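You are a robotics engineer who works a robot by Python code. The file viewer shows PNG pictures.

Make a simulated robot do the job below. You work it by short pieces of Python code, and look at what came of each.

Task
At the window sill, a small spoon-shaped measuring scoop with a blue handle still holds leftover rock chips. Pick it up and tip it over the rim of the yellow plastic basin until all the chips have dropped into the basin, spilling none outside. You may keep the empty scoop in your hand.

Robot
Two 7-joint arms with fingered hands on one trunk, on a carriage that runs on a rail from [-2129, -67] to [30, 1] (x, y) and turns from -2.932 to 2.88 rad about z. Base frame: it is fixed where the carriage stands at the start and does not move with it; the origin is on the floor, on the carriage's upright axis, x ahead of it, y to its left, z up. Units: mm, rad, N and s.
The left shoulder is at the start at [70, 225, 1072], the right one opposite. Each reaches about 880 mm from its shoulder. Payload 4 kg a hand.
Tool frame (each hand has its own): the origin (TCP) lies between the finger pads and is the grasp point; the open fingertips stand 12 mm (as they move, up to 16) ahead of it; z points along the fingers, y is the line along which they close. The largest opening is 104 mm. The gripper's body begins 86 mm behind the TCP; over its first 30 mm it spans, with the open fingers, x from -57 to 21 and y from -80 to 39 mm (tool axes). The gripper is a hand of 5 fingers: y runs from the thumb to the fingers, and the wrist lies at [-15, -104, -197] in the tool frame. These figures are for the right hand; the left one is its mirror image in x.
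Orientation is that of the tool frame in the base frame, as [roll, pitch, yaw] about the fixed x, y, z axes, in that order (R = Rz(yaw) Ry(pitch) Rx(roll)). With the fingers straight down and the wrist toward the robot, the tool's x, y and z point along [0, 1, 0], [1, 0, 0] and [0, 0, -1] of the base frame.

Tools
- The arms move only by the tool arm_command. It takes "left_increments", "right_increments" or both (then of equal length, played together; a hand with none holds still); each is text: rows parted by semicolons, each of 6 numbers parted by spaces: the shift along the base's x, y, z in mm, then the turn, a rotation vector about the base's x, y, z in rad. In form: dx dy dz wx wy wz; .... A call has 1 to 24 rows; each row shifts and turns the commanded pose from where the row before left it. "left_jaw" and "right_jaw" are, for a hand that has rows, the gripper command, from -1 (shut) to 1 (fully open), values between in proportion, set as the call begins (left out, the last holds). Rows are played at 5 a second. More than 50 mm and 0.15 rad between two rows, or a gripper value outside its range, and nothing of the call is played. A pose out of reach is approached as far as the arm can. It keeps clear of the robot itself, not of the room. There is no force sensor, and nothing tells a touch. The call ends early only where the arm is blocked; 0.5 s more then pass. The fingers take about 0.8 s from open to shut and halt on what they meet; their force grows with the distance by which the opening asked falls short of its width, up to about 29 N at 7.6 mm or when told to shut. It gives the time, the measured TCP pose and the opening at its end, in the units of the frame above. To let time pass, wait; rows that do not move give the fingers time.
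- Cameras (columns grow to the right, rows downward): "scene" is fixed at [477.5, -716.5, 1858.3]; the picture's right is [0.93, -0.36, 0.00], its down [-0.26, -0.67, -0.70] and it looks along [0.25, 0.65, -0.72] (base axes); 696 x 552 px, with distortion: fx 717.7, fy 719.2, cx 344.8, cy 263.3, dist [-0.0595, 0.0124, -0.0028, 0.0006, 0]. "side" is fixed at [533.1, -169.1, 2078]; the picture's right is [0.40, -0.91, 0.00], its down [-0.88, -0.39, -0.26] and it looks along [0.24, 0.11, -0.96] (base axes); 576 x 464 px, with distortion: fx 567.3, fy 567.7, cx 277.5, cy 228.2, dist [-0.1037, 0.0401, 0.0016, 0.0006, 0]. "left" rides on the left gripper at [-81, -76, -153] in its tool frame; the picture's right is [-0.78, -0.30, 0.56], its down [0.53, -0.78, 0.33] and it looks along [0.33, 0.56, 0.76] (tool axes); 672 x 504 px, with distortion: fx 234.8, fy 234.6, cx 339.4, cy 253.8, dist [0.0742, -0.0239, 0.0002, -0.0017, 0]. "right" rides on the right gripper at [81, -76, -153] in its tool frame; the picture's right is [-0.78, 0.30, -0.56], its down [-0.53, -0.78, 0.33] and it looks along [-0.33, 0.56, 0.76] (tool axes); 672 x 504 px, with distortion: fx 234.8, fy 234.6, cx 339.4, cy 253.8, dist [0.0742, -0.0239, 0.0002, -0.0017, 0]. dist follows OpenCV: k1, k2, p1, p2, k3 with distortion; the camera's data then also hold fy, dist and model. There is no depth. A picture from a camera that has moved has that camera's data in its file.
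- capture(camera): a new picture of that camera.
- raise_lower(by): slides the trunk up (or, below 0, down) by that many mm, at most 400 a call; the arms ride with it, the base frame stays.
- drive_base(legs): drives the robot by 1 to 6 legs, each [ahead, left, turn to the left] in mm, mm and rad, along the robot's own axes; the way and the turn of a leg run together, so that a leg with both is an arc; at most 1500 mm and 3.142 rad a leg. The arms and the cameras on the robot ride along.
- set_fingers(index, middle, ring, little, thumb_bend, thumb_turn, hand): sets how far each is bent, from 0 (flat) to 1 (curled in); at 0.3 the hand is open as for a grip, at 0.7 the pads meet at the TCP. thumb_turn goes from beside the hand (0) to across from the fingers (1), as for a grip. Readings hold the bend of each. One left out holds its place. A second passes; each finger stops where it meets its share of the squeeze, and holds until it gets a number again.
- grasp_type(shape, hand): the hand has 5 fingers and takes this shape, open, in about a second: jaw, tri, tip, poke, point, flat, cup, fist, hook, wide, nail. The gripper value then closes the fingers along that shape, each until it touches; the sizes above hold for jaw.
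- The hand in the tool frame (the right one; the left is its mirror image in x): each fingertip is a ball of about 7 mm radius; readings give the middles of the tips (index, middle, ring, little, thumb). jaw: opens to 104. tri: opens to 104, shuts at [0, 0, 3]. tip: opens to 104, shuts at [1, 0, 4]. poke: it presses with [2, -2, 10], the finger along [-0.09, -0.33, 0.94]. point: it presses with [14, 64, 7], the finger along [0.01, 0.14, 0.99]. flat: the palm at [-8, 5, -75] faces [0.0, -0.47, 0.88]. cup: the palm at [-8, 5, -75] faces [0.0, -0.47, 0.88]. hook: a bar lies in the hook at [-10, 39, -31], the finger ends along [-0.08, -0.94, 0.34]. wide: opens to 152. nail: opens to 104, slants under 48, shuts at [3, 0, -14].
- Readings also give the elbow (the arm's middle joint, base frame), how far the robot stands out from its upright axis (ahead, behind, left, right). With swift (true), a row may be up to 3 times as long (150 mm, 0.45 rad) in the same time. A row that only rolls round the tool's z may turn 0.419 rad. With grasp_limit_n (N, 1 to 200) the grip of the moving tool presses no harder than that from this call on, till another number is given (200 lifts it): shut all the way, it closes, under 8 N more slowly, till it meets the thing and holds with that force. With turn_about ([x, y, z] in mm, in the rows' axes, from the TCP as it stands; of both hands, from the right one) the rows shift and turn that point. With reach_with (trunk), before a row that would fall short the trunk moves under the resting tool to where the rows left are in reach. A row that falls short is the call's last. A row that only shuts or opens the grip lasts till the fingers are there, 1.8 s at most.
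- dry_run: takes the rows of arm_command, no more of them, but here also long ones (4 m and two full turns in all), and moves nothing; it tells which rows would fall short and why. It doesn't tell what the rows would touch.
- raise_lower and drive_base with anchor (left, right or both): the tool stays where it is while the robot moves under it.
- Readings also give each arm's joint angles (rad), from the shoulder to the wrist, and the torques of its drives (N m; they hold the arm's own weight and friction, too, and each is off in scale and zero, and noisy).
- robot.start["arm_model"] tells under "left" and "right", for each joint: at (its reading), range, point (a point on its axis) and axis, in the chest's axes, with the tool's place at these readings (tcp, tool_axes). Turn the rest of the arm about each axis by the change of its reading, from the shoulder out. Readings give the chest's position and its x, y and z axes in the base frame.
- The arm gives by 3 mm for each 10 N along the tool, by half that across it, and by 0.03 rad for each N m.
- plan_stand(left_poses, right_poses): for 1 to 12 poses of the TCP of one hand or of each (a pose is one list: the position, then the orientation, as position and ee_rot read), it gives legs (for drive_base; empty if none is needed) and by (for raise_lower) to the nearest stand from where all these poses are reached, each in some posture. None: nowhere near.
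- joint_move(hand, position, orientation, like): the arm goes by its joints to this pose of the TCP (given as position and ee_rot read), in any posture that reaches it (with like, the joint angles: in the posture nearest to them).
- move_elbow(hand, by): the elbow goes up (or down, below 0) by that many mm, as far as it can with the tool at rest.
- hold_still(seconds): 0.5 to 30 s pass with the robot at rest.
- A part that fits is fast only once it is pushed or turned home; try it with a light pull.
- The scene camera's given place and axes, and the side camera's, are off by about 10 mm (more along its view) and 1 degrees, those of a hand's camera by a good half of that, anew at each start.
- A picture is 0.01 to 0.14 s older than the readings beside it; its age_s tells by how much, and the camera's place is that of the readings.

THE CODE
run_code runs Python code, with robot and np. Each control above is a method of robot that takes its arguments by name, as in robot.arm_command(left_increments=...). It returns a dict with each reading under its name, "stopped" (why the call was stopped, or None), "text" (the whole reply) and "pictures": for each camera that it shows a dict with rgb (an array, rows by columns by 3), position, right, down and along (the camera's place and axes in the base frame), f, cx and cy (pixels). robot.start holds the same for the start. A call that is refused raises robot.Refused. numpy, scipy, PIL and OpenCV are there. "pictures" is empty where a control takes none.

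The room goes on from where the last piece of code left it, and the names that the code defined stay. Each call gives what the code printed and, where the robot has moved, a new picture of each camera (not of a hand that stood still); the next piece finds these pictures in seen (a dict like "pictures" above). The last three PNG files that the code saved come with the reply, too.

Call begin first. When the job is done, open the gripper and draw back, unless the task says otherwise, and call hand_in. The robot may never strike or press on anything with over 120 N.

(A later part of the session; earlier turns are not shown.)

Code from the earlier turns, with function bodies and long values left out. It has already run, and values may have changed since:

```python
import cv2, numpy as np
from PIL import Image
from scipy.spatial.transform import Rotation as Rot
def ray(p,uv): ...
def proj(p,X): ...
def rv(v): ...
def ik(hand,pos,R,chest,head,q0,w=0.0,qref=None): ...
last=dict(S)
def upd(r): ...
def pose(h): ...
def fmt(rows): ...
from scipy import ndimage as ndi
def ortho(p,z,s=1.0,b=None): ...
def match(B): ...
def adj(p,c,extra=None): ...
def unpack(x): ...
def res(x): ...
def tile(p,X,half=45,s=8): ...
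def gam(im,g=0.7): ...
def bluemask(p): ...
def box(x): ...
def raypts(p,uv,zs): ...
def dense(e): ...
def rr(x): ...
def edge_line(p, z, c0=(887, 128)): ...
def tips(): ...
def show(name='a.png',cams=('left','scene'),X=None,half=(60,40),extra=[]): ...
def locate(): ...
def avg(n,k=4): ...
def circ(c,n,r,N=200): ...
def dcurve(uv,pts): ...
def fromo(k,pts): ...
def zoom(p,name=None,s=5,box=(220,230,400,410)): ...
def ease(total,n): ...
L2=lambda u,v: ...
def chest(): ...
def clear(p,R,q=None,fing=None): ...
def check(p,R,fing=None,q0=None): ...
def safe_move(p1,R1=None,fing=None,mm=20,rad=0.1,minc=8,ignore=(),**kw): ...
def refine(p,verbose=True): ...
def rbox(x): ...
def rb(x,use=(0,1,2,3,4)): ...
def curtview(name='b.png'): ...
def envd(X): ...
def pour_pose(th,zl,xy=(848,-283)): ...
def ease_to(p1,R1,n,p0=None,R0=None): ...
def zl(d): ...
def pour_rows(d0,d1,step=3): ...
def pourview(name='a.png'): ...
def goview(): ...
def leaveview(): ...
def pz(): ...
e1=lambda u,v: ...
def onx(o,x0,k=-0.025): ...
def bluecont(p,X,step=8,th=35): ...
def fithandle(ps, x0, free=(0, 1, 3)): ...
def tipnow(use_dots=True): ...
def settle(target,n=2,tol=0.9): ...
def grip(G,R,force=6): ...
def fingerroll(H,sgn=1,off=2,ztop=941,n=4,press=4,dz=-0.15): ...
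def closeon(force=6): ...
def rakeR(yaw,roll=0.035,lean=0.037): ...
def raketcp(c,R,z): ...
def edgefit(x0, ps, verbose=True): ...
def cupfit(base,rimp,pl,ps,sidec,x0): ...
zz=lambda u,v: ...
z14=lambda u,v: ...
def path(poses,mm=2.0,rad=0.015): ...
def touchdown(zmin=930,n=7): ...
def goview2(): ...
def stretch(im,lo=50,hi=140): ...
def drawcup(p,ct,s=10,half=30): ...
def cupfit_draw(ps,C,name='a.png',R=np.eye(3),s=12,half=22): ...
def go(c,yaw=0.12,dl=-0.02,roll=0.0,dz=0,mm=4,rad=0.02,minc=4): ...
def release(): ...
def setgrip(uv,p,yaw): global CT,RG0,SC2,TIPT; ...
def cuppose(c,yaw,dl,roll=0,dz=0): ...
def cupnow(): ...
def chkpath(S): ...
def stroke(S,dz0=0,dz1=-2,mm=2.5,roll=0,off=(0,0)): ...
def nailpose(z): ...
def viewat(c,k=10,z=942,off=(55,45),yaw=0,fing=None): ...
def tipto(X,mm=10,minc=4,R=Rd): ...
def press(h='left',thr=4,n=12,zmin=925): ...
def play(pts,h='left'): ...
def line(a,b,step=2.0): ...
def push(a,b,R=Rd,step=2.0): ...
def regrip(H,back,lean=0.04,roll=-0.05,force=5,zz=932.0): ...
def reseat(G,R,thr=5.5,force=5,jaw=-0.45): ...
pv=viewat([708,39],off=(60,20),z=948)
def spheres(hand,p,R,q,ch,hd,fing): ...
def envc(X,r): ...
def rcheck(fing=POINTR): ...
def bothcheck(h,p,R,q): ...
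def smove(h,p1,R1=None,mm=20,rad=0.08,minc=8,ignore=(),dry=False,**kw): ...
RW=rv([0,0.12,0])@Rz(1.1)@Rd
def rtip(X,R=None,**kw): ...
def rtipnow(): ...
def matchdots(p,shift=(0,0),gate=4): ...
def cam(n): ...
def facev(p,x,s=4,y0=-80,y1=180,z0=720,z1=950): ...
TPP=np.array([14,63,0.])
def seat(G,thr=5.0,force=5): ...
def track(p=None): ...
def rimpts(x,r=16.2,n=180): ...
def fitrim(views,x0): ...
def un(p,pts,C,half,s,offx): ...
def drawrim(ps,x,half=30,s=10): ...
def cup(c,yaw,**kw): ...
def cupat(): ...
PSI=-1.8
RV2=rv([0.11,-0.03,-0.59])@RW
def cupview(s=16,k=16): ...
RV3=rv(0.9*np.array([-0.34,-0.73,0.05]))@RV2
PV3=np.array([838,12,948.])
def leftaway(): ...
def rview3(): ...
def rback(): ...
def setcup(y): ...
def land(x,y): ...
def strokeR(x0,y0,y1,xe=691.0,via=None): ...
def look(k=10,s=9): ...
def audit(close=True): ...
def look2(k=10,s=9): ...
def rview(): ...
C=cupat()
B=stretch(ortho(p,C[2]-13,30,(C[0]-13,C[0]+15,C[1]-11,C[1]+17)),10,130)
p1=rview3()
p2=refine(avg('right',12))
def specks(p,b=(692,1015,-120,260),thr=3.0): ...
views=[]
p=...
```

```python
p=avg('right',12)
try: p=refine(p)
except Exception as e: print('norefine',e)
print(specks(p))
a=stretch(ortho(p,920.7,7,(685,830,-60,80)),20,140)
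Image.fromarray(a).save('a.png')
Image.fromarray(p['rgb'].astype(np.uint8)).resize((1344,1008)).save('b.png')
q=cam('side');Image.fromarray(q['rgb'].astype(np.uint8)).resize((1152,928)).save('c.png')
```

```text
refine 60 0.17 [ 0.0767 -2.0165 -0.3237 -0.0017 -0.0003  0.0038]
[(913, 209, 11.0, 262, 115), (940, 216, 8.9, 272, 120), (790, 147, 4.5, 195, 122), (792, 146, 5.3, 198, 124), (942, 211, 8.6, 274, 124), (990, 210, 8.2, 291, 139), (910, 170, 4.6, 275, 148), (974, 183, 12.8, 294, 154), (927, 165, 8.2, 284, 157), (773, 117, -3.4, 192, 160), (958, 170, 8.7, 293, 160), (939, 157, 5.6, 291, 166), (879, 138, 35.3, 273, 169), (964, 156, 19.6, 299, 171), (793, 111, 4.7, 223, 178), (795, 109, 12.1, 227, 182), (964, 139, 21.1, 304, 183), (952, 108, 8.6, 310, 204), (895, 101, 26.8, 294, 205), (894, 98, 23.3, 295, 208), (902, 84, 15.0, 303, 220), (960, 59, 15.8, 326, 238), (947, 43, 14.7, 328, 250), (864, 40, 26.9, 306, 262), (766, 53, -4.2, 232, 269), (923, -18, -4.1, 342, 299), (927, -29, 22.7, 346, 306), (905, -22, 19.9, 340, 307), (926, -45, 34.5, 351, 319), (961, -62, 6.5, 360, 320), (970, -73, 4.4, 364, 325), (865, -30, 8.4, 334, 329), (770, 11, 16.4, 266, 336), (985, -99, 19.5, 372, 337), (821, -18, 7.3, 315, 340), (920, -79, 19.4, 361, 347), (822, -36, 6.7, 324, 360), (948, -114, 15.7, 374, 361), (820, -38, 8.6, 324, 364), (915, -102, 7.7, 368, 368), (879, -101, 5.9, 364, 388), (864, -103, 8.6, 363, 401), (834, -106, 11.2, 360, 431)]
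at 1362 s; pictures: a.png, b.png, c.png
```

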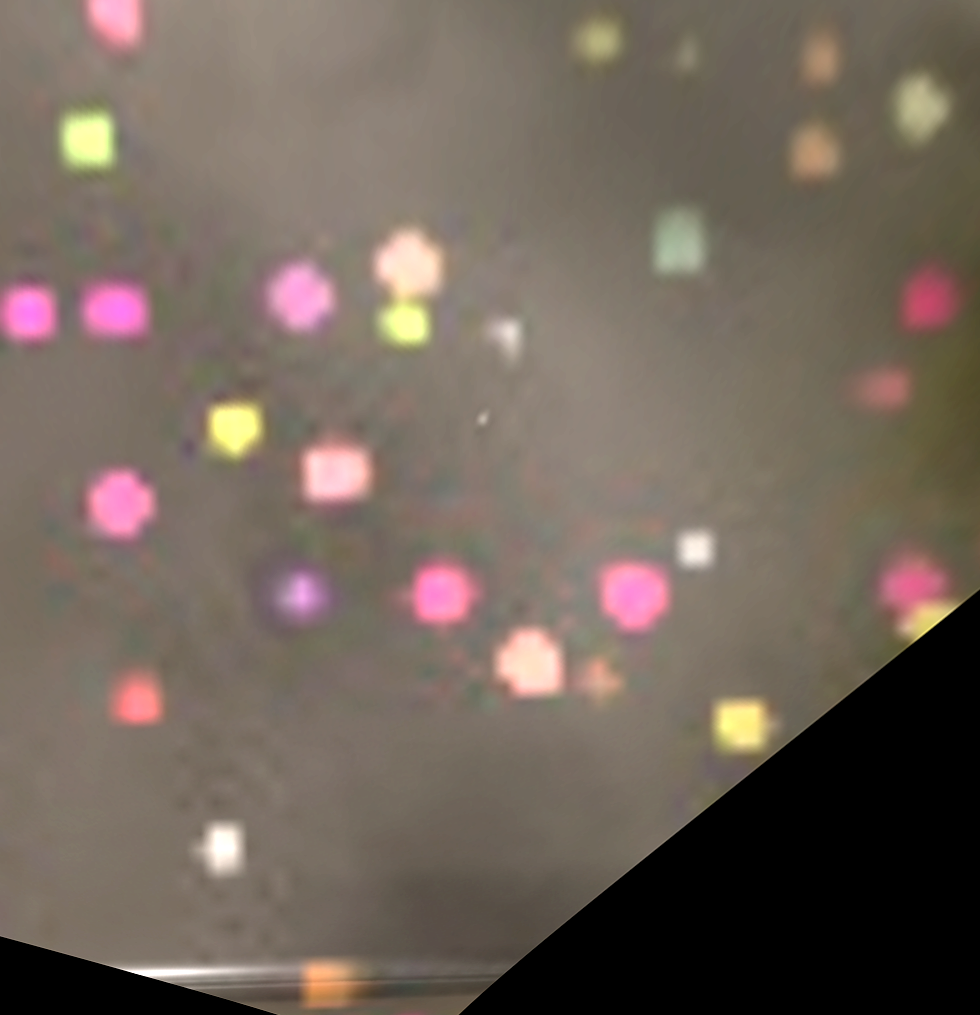

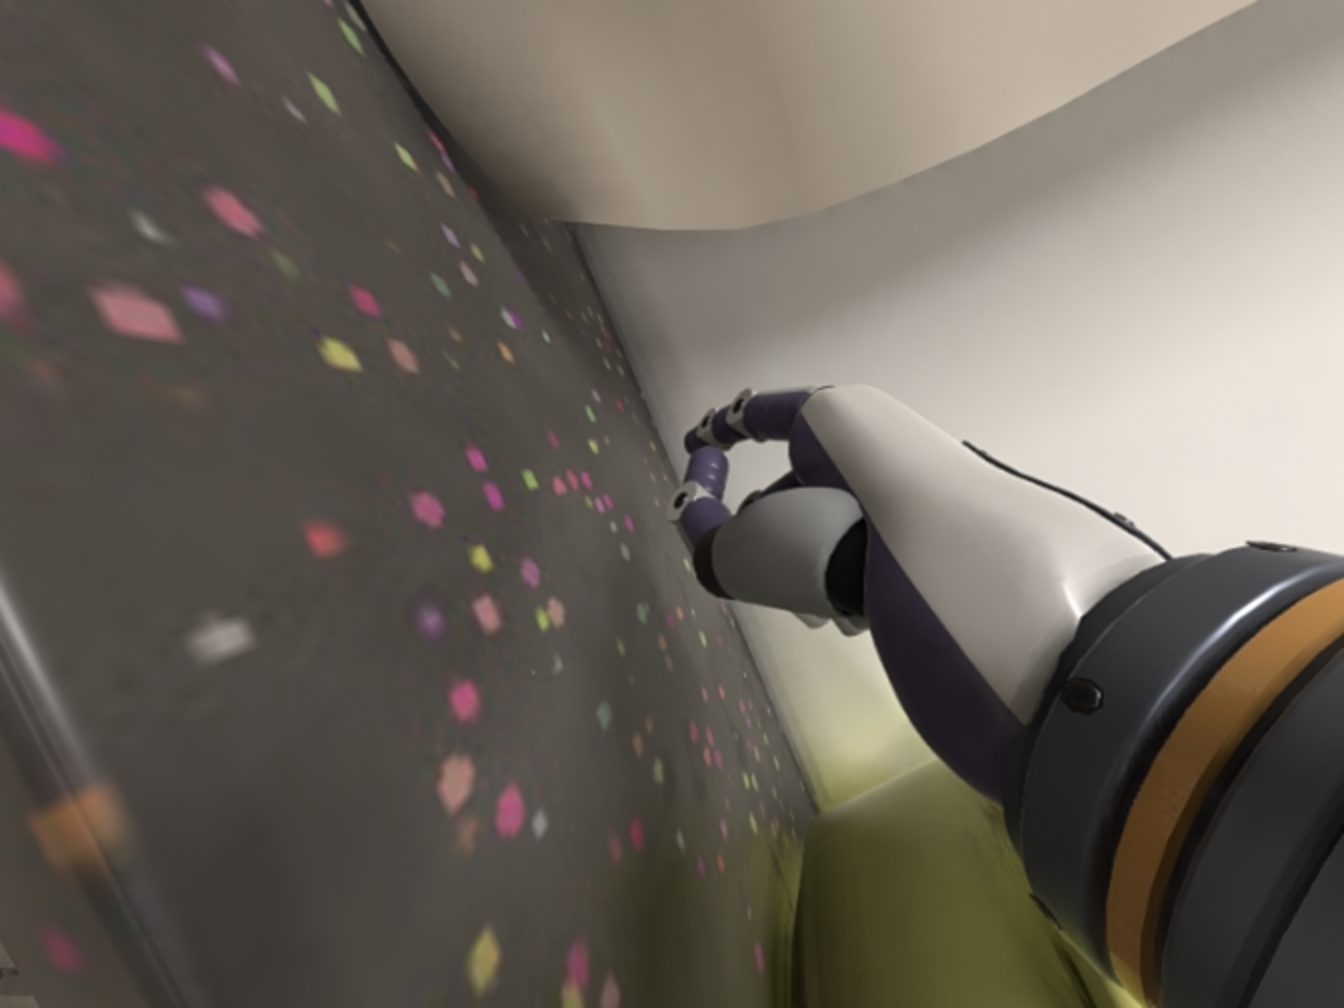

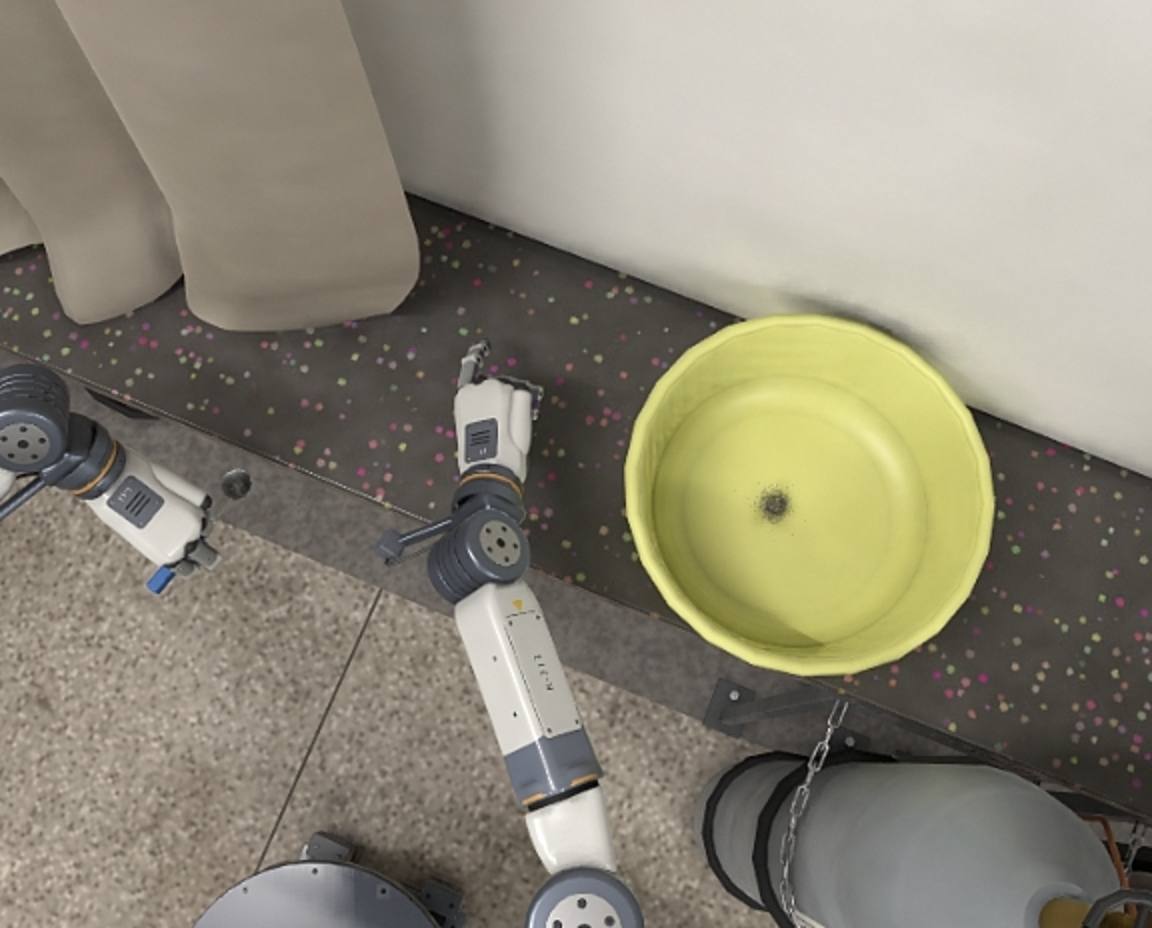

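```python
ch,hd=chest();q0=np.array(last['right_joint angles'])
def Rfin(a):
    # same finger direction as RW, turned about it
    return rv(RW[:,2]*a)@RW
for a in [0,0.2,0.3,0.4,0.5,0.6]:
    R=Rfin(a)
    for X in [(782,10,924),(740,10,924),(700,10,924),(690,10,924)]:
        p=np.array(X,float)-R@TPP;q,e=ik('right',p,R,ch,hd,q0)
        print(a,X,round(e,1),q.round(2),{k:round(v) for k,v in bothcheck('right',p,R,q).items()})
print(Rfin(0.5).round(2),last['right_fingertips'])
print(robot.start['arm_model']['right'])
```

```text
0 (782, 10, 924) 19.6 [ 1.6  -0.15 -1.47  0.12  2.01 -1.3  -0.94] {'sill': -6, 'wall': 191, 'curt': 179, 'basin': -12, 'cyl': 191, 'reg': 211, 'LR': 264}
0 (740, 10, 924) 0.0 [ 1.48  0.03 -1.07  0.58  1.55 -1.36 -0.68] {'sill': -6, 'wall': 233, 'curt': 203, 'basin': 7, 'cyl': 133, 'reg': 181, 'LR': 243}
0 (700, 10, 924) 0.0 [ 1.44  0.2  -1.18  0.96  1.61 -1.31 -0.47] {'sill': -6, 'wall': 273, 'curt': 229, 'basin': 29, 'cyl': 89, 'reg': 154, 'LR': 223}
0 (690, 10, 924) 0.0 [ 1.45  0.24 -1.23  1.03  1.65 -1.28 -0.44] {'sill': -5, 'wall': 283, 'curt': 235, 'basin': 35, 'cyl': 81, 'reg': 144, 'LR': 219}
0.2 (782, 10, 924) 0.0 [ 1.53 -0.09 -1.05  0.35  1.46 -1.28 -0.6 ] {'sill': -6, 'wall': 203, 'curt': 179, 'basin': 5, 'cyl': 168, 'reg': 199, 'LR': 235}
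0.2 (740, 10, 924) 0.0 [ 1.48  0.15 -1.22  0.87  1.54 -1.25 -0.31] {'sill': -6, 'wall': 245, 'curt': 203, 'basin': 26, 'cyl': 101, 'reg': 155, 'LR': 228}
0.2 (700, 10, 924) 0.0 [ 1.48  0.28 -1.3   1.15  1.56 -1.21 -0.14] {'sill': -6, 'wall': 285, 'curt': 229, 'basin': 52, 'cyl': 73, 'reg': 131, 'LR': 221}
0.2 (690, 10, 924) 0.0 [ 1.48  0.31 -1.31  1.21  1.56 -1.2  -0.1 ] {'sill': -4, 'wall': 295, 'curt': 236, 'basin': 59, 'cyl': 68, 'reg': 125, 'LR': 216}
0.3 (782, 10, 924) 0.0 [ 1.51  0.   -1.15  0.58  1.46 -1.24 -0.36] {'sill': -6, 'wall': 210, 'curt': 179, 'basin': 15, 'cyl': 141, 'reg': 182, 'LR': 219}
0.3 (740, 10, 924) 0.0 [ 1.49  0.18 -1.28  0.97  1.5  -1.21 -0.13] {'sill': -6, 'wall': 252, 'curt': 203, 'basin': 37, 'cyl': 93, 'reg': 146, 'LR': 213}
0.3 (700, 10, 924) 0.0 [ 1.51  0.3  -1.36  1.22  1.52 -1.17  0.03] {'sill': -6, 'wall': 292, 'curt': 229, 'basin': 63, 'cyl': 69, 'reg': 120, 'LR': 213}
0.3 (690, 10, 924) 0.0 [ 1.51  0.33 -1.37  1.28  1.52 -1.16  0.06] {'sill': -4, 'wall': 302, 'curt': 236, 'basin': 70, 'cyl': 65, 'reg': 114, 'LR': 214}
0.4 (782, 10, 924) 0.0 [ 1.51  0.05 -1.23  0.71  1.44 -1.21 -0.16] {'sill': -6, 'wall': 216, 'curt': 179, 'basin': 25, 'cyl': 127, 'reg': 171, 'LR': 204}
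0.4 (740, 10, 924) 0.0 [ 1.51  0.21 -1.34  1.05  1.46 -1.18  0.04] {'sill': -6, 'wall': 258, 'curt': 203, 'basin': 49, 'cyl': 87, 'reg': 136, 'LR': 198}
0.4 (700, 10, 924) 0.0 [ 1.54  0.31 -1.41  1.29  1.47 -1.15  0.2 ] {'sill': -6, 'wall': 298, 'curt': 229, 'basin': 74, 'cyl': 66, 'reg': 110, 'LR': 199}
0.4 (690, 10, 924) 0.0 [ 1.55  0.34 -1.43  1.34  1.47 -1.14  0.23] {'sill': -4, 'wall': 308, 'curt': 236, 'basin': 80, 'cyl': 63, 'reg': 105, 'LR': 200}
0.5 (782, 10, 924) 0.0 [ 1.52  0.08 -1.29  0.81  1.4  -1.19  0.02] {'sill': -6, 'wall': 223, 'curt': 179, 'basin': 37, 'cyl': 119, 'reg': 162, 'LR': 188}
0.5 (740, 10, 924) 0.0 [ 1.54  0.22 -1.39  1.11  1.42 -1.16  0.21] {'sill': -6, 'wall': 265, 'curt': 203, 'basin': 59, 'cyl': 84, 'reg': 128, 'LR': 183}
0.5 (700, 10, 924) 0.0 [ 1.57  0.32 -1.46  1.34  1.42 -1.14  0.36] {'sill': -6, 'wall': 305, 'curt': 229, 'basin': 84, 'cyl': 66, 'reg': 103, 'LR': 184}
0.5 (690, 10, 924) 0.0 [ 1.58  0.34 -1.47  1.39  1.42 -1.14  0.4 ] {'sill': -4, 'wall': 315, 'curt': 236, 'basin': 91, 'cyl': 63, 'reg': 97, 'LR': 186}
0.6 (782, 10, 924) 0.0 [ 1.54  0.09 -1.35  0.88  1.36 -1.18  0.19] {'sill': -6, 'wall': 230, 'curt': 178, 'basin': 46, 'cyl': 115, 'reg': 155, 'LR': 173}
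0.6 (740, 10, 924) 0.0 [ 1.56  0.22 -1.43  1.16  1.37 -1.16  0.38] {'sill': -6, 'wall': 272, 'curt': 203, 'basin': 69, 'cyl': 84, 'reg': 122, 'LR': 167}
0.6 (700, 10, 924) 0.0 [ 1.6   0.31 -1.5   1.38  1.37 -1.15  0.53] {'sill': -6, 'wall': 312, 'curt': 229, 'basin': 93, 'cyl': 67, 'reg': 98, 'LR': 169}
0.6 (690, 10, 924) 0.0 [ 1.61  0.33 -1.51  1.43  1.37 -1.15  0.56] {'sill': -4, 'wall': 322, 'curt': 236, 'basin': 99, 'cyl': 64, 'reg': 92, 'LR': 171}
[[-0.56  0.82 -0.12]
 [ 0.83  0.56  0.  ]
 [ 0.07 -0.1  -0.99]] [[14.0, 63.0, -0.2], [-10.7, -6.2, -57.8], [-25.3, -10.2, -62.6], [-37.2, -10.0, -67.0], [16.3, 29.9, -26.0]]
{'at': [2.48465, 0.73164, -1.34757, 1.29469, -1.4776, 2.00992, -2.53492], 'range': [[-1.15192, 2.96706], [-0.40143, 2.56563], [-2.56563, 2.56563], [0.03491, 2.51327], [-2.86234, 2.86234], [-2.00713, 2.00713], [-3.00197, 3.00197]], 'point': [[70.0, -155.0, 0.0], [70.0, -225.0, 0.0], [116.3, -293.2, 60.1], [228.9, -437.7, 213.4], [271.0, -401.6, 301.7], [344.6, -289.4, 473.0], [377.7, -289.4, 429.1]], 'axis': [[0.0, -1.0, 0.0], [0.7919, 0.0, -0.6107], [0.4544, -0.6681, 0.5892], [-0.8626, -0.1648, 0.4783], [0.3379, 0.516, 0.7871], [-0.4552, 0.8216, -0.3431], [0.6019, 0.0, -0.7986]], 'slides': [False, False, False, False, False, False, False], 'tcp': [449.0, -274.4, 275.8], 'tool_axes': [[0.0001, 1.0, 0.0], [1.0, -0.0001, 0.0001], [0.0001, 0.0, -1.0]]}
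at 1362 s; pictures: none, as the robot has not moved
```

```python
RW0=RW.copy();RWb=Rfin(0.4)
p,R=pose('right')
smove('right',p+[-15,0,18],R,mm=8,minc=10)
smove('right',[770,0,965],RV2,mm=10,rad=0.06,minc=10)
rtip([781,9.8,950],RWb,mm=10,rad=0.06,minc=10)
RW=RWb
try:
    T0=land(780.5,9.8)
finally:
    RW=RW0
t=rtipnow();print(t)
P=line(t[:2],np.array([750,9.8]),1.2);play(P,'right');print(rtipnow(),(last['right_joint torques']-T0)[:3].round(1))
upd(robot.arm_command(right_increments=fmt([np.r_[0.5,0,1.5,0,0,0]]*2+[np.r_[0.5,0,3.5,0,0,0]]*3+[np.r_[8,0,1,0,0,0]]*3)))
smove('right',[800,5,960],RV2,mm=10,rad=0.06,minc=8);smove('right',[806,10,946],RV2,mm=8,minc=8)
p=refine(avg('right',10),False);print([s for s in specks(p) if s[0]<800 and -30<s[1]<50])
Image.fromarray(stretch(ortho(p,920.7,9,(685,790,-30,50)),20,140)).save('a.png')
```

```text
landed [782.4   9.2 925.3] [-3.1 -0.4 -1.6]
[782.3692   9.1623 925.2828]
[750.0855   7.5549 925.4348] [-4.   0.1 -0.4]
Traceback (most recent call last):
  File "code183", line 14, in <module>
    smove('right',[800,5,960],RV2,mm=10,rad=0.06,minc=8);smove('right',[806,10,946],RV2,mm=8,minc=8)
    ~~~~~^^^^^^^^^^^^^^^^^^^^^^^^^^^^^^^^^^^^^^^^^^^^^^^
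  File "code148", line 15, in smove
    if em>2 or min(v for k,v in worst.items() if k not in ignore)<minc or worst['curt']<15: raise RuntimeError('unsafe %s ik %s'%(worst,em))
                                                                                            ^^^^^^^^^^^^^^^^^^^^^^^^^^^^^^^^^^^^^^^^^^^^^^^^
RuntimeError: unsafe {'sill': 15, 'wall': 167, 'curt': 113, 'basin': 35, 'cyl': 128, 'reg': 161, 'LR': 188} ik 3.2207579586282735
at 1384 s; pictures: scene, right, side
```

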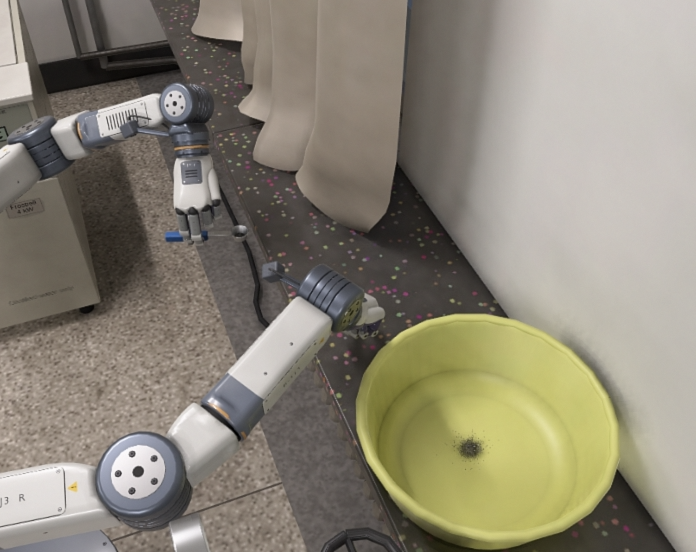

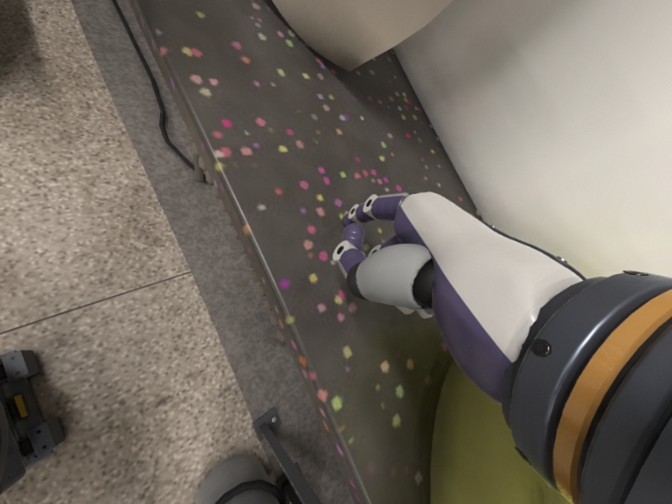

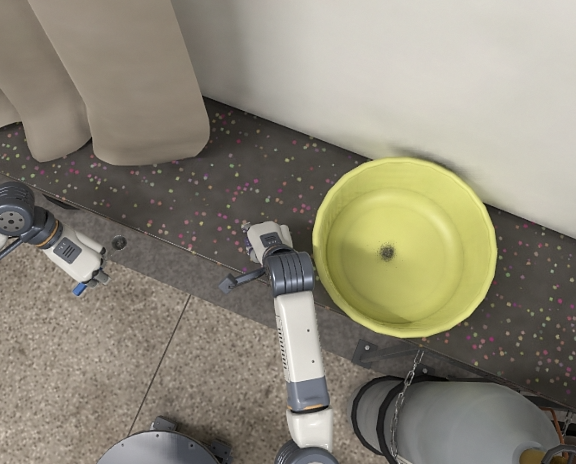

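```python
smove('right',[770,0,962],RV2,mm=10,rad=0.06,minc=8)
p=rview3()
print([s for s in specks(p) if s[0]<810 and -30<s[1]<60])
Image.fromarray(stretch(ortho(p,920.7,9,(685,790,-30,50)),20,140)).save('a.png')
```

```text
refine 52 0.17 [ 0.9105 -1.3801 -1.0426 -0.0015 -0.0005  0.0023]
[(766, 53, -3.7, 237, 265)]
at 1390 s; pictures: scene, right, side, a.png
```

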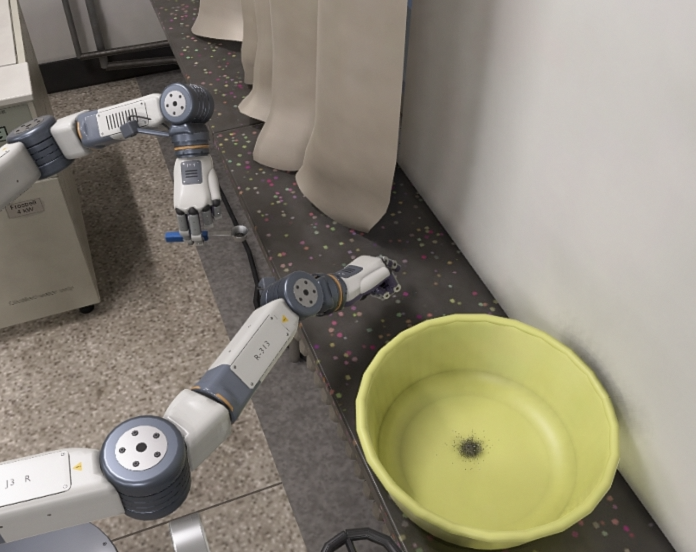

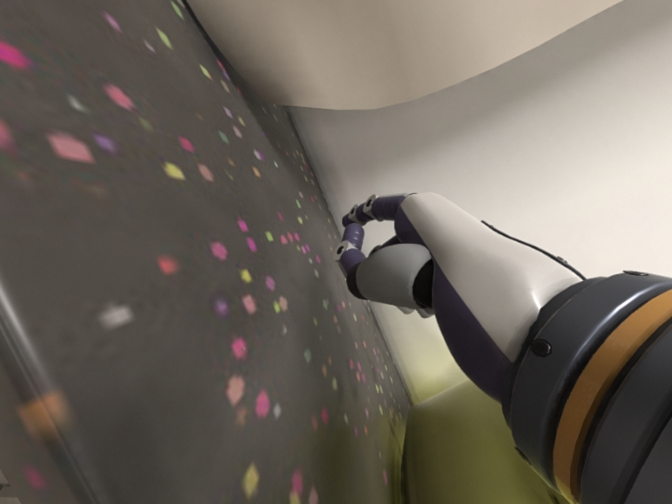

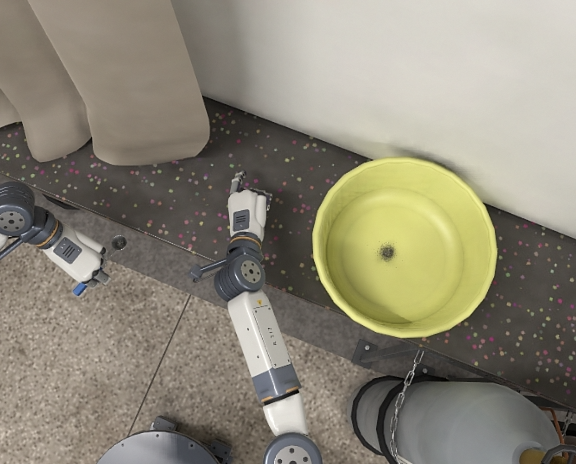

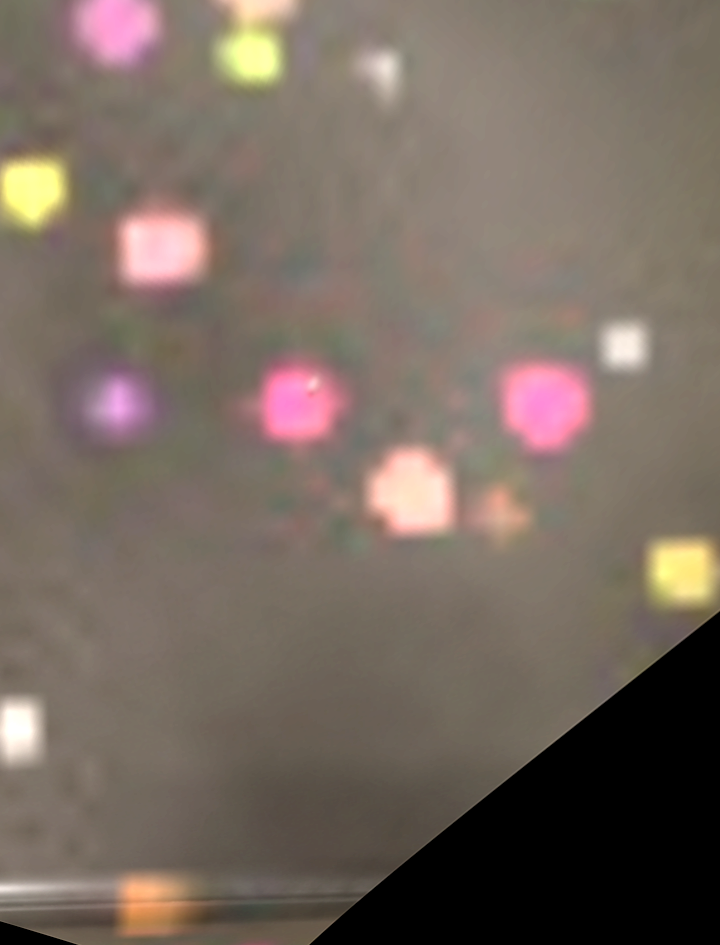

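```python
def pushB(x0,y0,x1,y1):
    global RW
    p,R=pose('right')
    if np.linalg.norm(Rot.from_matrix(R@RV3.T).as_rotvec())<0.1:
        smove('right',p+[-15,0,18],R,mm=8,minc=10);smove('right',[770,0,965],RV2,mm=10,rad=0.06,minc=10)
    rtip([x0,y0,950],RWb,mm=10,rad=0.06,minc=10)
    RW=RWb
    try: T0=land(x0,y0)
    finally: RW=RW0
    t=rtipnow()
    P=line(t[:2],np.array([x1,y1]),1.2);play(P,'right');print(rtipnow(),(last['right_joint torques']-T0)[:3].round(1))
    upd(robot.arm_command(right_increments=fmt([np.r_[0.5,0,1.5,0,0,0]]*2+[np.r_[0.5,0,3.5,0,0,0]]*3+[np.r_[8,0,1,0,0,0]]*3)))
    smove('right',[770,0,962],RV2,mm=10,rad=0.06,minc=8)
pushB(756,14.5,727,15.3)
p=rview3()
print([s for s in specks(p) if s[0]<810 and -30<s[1]<60])
Image.fromarray(stretch(ortho(p,920.7,9,(685,790,-30,50)),20,140)).save('a.png')
```

```text
landed [756.   13.8 927.3] [-3.2 -1.  -1.4]
[726.5247  17.4442 926.5214] [-3.4 -0.2 -0.8]
refine 44 0.2 [ 0.5749 -2.2767 -0.5395 -0.0012  0.0018  0.0034]
[(766, 53, -3.7, 236, 265)]
at 1417 s; pictures: scene, side, a.png
```

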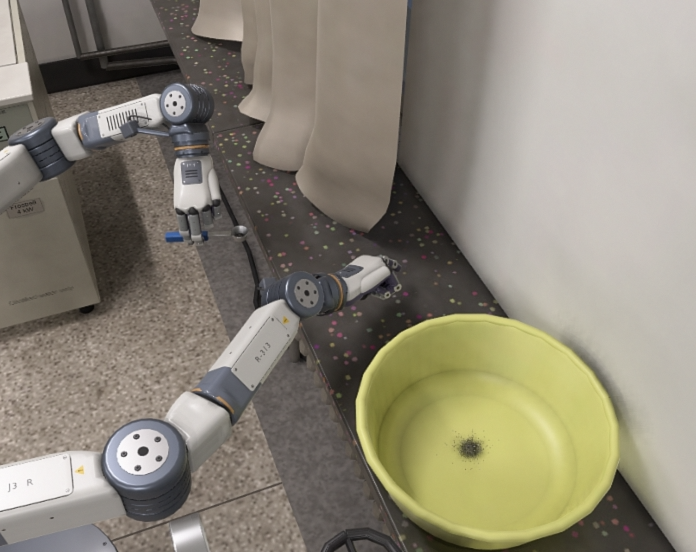

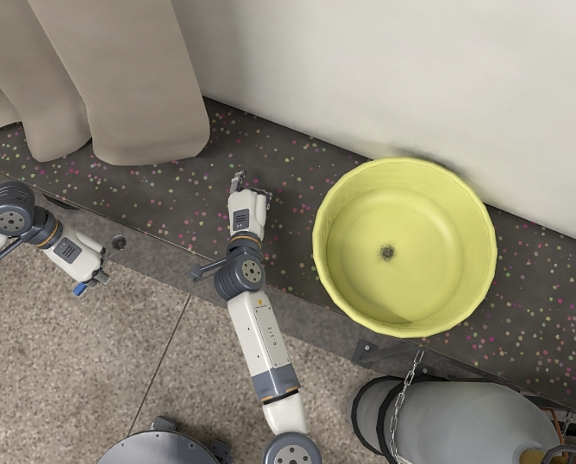

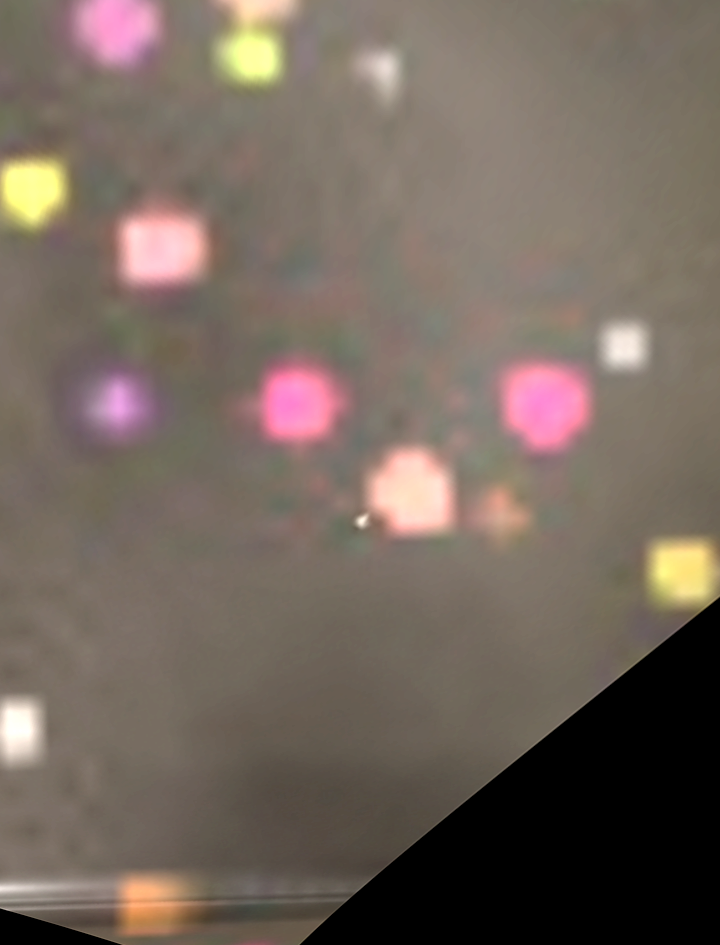

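```python
pushB(741,9.8,714,8.8)
p=rview3()
print([s for s in specks(p) if s[0]<810 and -30<s[1]<60])
Image.fromarray(stretch(ortho(p,920.7,9,(685,790,-30,50)),20,140)).save('a.png')
```

```text
landed [741.6   9.6 925.4] [-2.6  0.4 -0.9]
[715.2061  10.1614 925.2164] [-4.7  0.2 -1.7]
refine 54 0.14 [-0.7956 -1.5243 -0.5444  0.0003  0.0003  0.0026]
[(766, 53, -3.6, 235, 265)]
at 1442 s; pictures: scene, right, side, a.png
```

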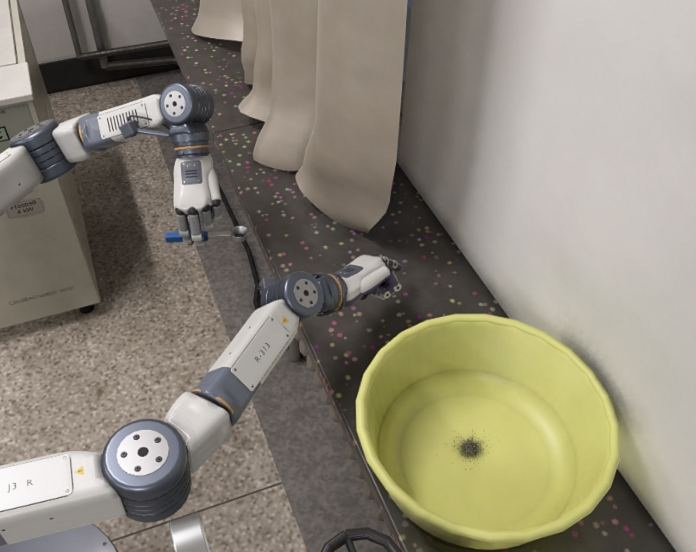

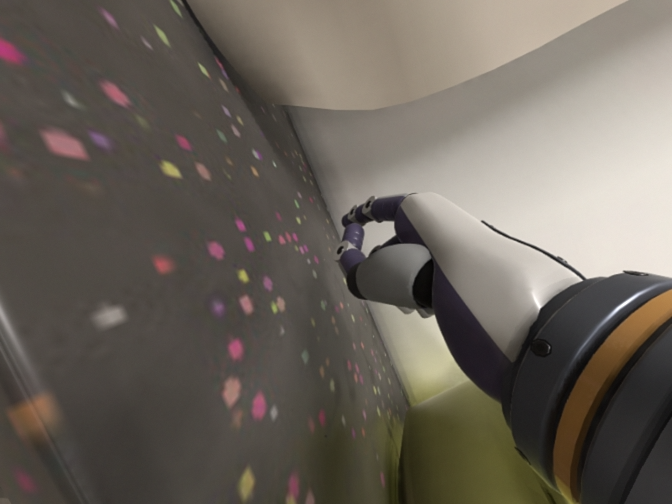

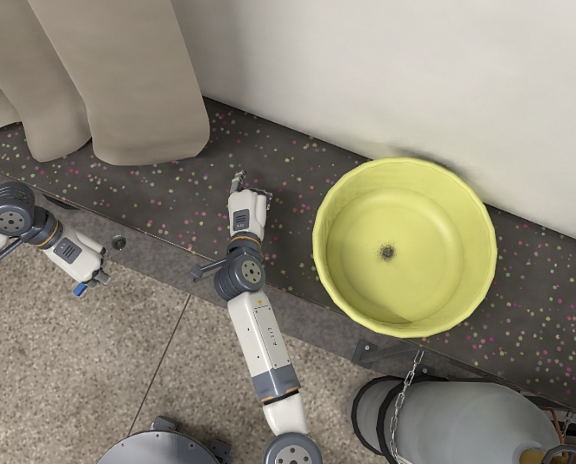

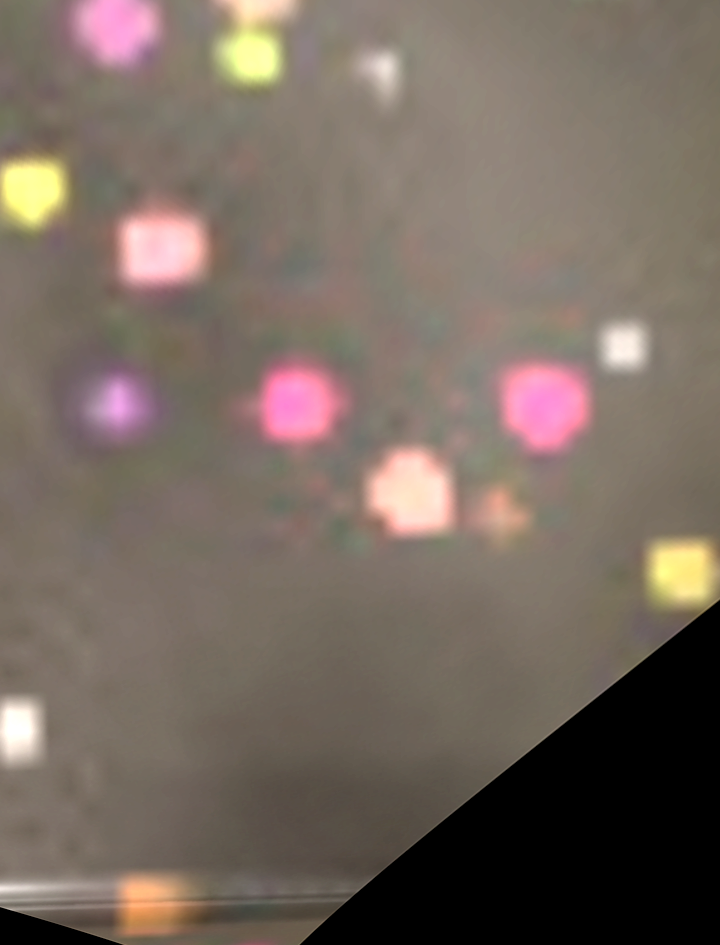

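```python
pA=avg('right',20)
try: pA=refine(pA)
except Exception as e: print(e)
g=pA['rgb'].astype(np.float32)
d=g.mean(2)-ndi.median_filter(g.mean(2),9)
im=np.clip(128+d*12,0,255).astype(np.uint8)
Image.fromarray(im[200:504,0:340]).resize((1360,1216),Image.BICUBIC).save('a.png')
Image.fromarray(stretch(pA['rgb'][200:504,0:340],30,130)).resize((1360,1216),Image.BICUBIC).save('b.png')
print(proj(pA,[[710,10,921],[710,3,921],[710,17,921],[720,3,921],[720,17,921]]))
```

```text
refine 55 0.14 [-0.791  -1.5317 -0.5442  0.0004  0.0003  0.0026]
[[167.7013 432.4519]
 [176.8844 454.0289]
 [158.4434 410.8365]
 [203.4179 425.4851]
 [187.5085 387.4474]]
at 1442 s; pictures: a.png, b.png
```

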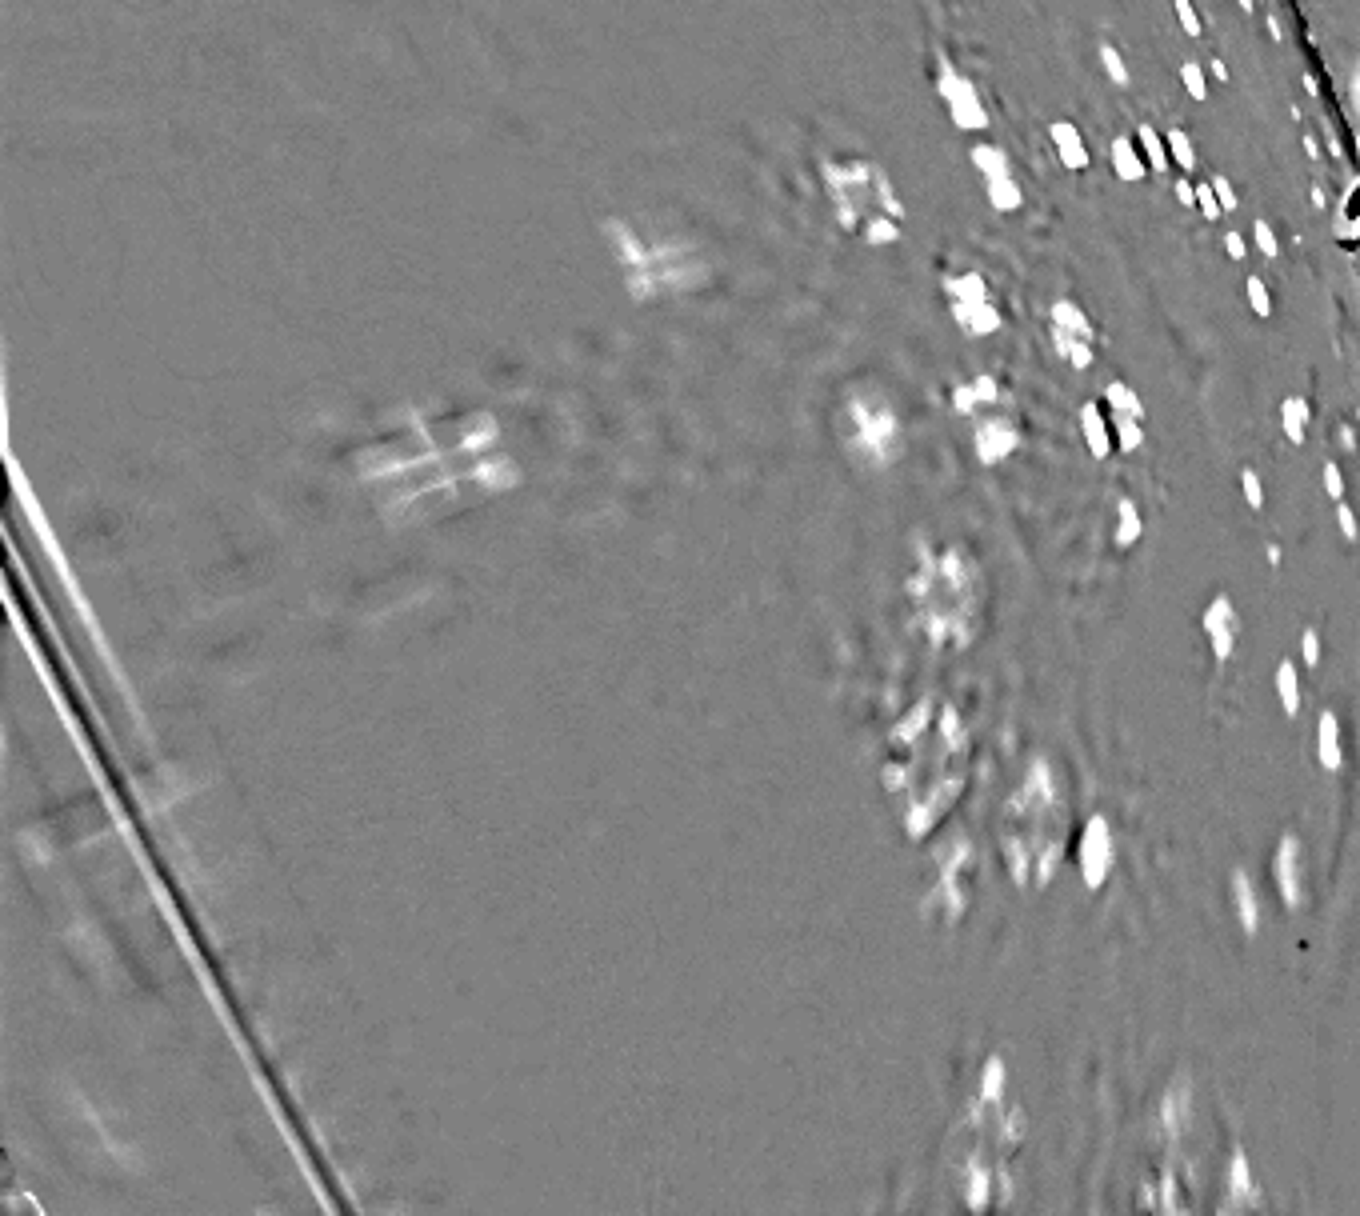

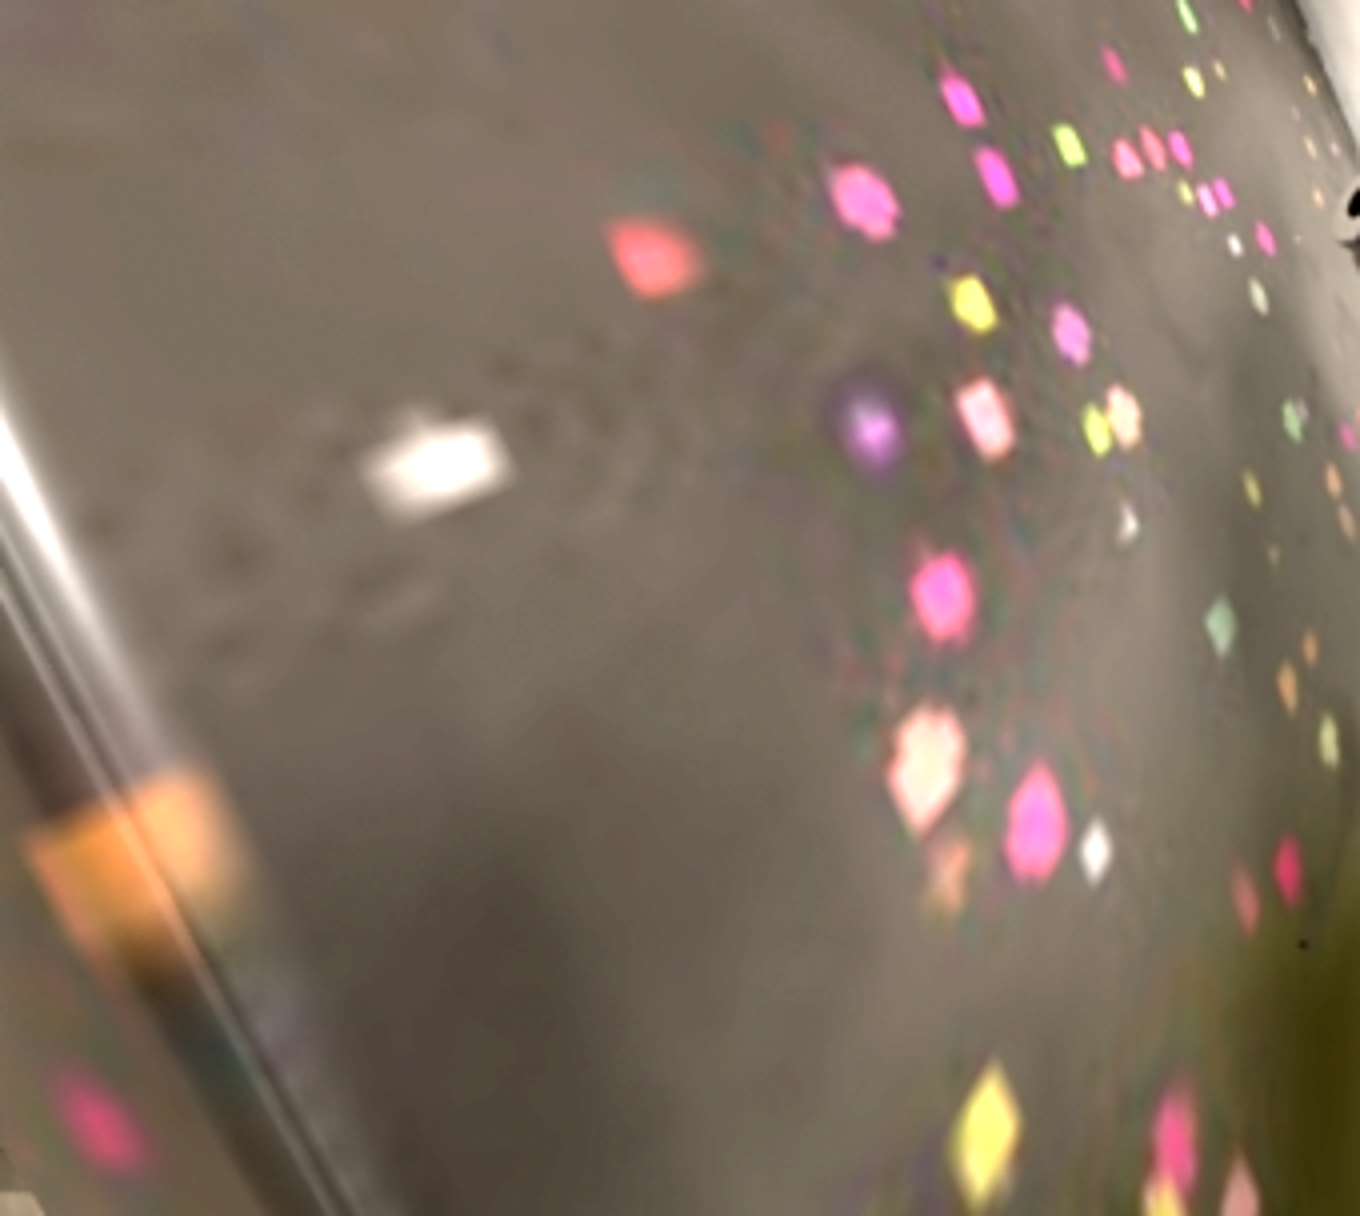

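```python
for uv in [(325.4,435.6),(324.2,259.5)]:
    o,dr=ray(pA,uv);print(uv,(o+dr*(921-o[2])/dr[2]).round(1))
print(specks(pA,thr=2.5))
Image.fromarray(stretch(pA['rgb'][230:504,250:420],30,130)).resize((850,1370),Image.BICUBIC).save('a.png')
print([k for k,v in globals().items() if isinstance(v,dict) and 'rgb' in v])
```

```text
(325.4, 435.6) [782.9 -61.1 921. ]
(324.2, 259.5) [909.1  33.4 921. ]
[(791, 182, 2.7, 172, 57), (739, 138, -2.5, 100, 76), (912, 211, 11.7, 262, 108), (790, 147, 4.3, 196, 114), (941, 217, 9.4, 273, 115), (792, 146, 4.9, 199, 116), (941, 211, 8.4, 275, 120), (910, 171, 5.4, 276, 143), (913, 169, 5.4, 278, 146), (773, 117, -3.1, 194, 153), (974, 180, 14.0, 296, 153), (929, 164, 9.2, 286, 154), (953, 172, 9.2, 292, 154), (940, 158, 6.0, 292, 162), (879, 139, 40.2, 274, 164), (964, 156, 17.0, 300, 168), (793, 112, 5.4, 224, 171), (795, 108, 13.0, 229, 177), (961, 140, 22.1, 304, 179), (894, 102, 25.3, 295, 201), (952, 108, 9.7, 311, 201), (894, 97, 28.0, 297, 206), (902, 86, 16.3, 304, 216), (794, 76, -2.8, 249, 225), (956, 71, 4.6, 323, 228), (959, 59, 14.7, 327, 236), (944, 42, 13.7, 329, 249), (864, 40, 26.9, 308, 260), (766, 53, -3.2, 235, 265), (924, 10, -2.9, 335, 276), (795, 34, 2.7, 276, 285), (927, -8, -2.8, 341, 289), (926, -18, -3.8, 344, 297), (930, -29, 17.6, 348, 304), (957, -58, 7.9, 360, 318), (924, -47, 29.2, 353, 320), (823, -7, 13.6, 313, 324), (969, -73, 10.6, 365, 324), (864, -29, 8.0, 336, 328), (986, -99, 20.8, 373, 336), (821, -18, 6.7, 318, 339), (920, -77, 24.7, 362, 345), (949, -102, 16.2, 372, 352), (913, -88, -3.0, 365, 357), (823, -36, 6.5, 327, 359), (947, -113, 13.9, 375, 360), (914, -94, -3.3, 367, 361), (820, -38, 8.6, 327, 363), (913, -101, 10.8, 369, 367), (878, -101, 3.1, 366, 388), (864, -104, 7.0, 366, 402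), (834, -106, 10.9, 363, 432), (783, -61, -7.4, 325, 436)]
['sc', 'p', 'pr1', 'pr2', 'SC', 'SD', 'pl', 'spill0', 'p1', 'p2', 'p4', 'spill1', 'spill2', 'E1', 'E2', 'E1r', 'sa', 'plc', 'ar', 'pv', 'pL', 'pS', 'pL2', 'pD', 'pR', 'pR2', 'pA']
at 1442 s; pictures: a.png
```

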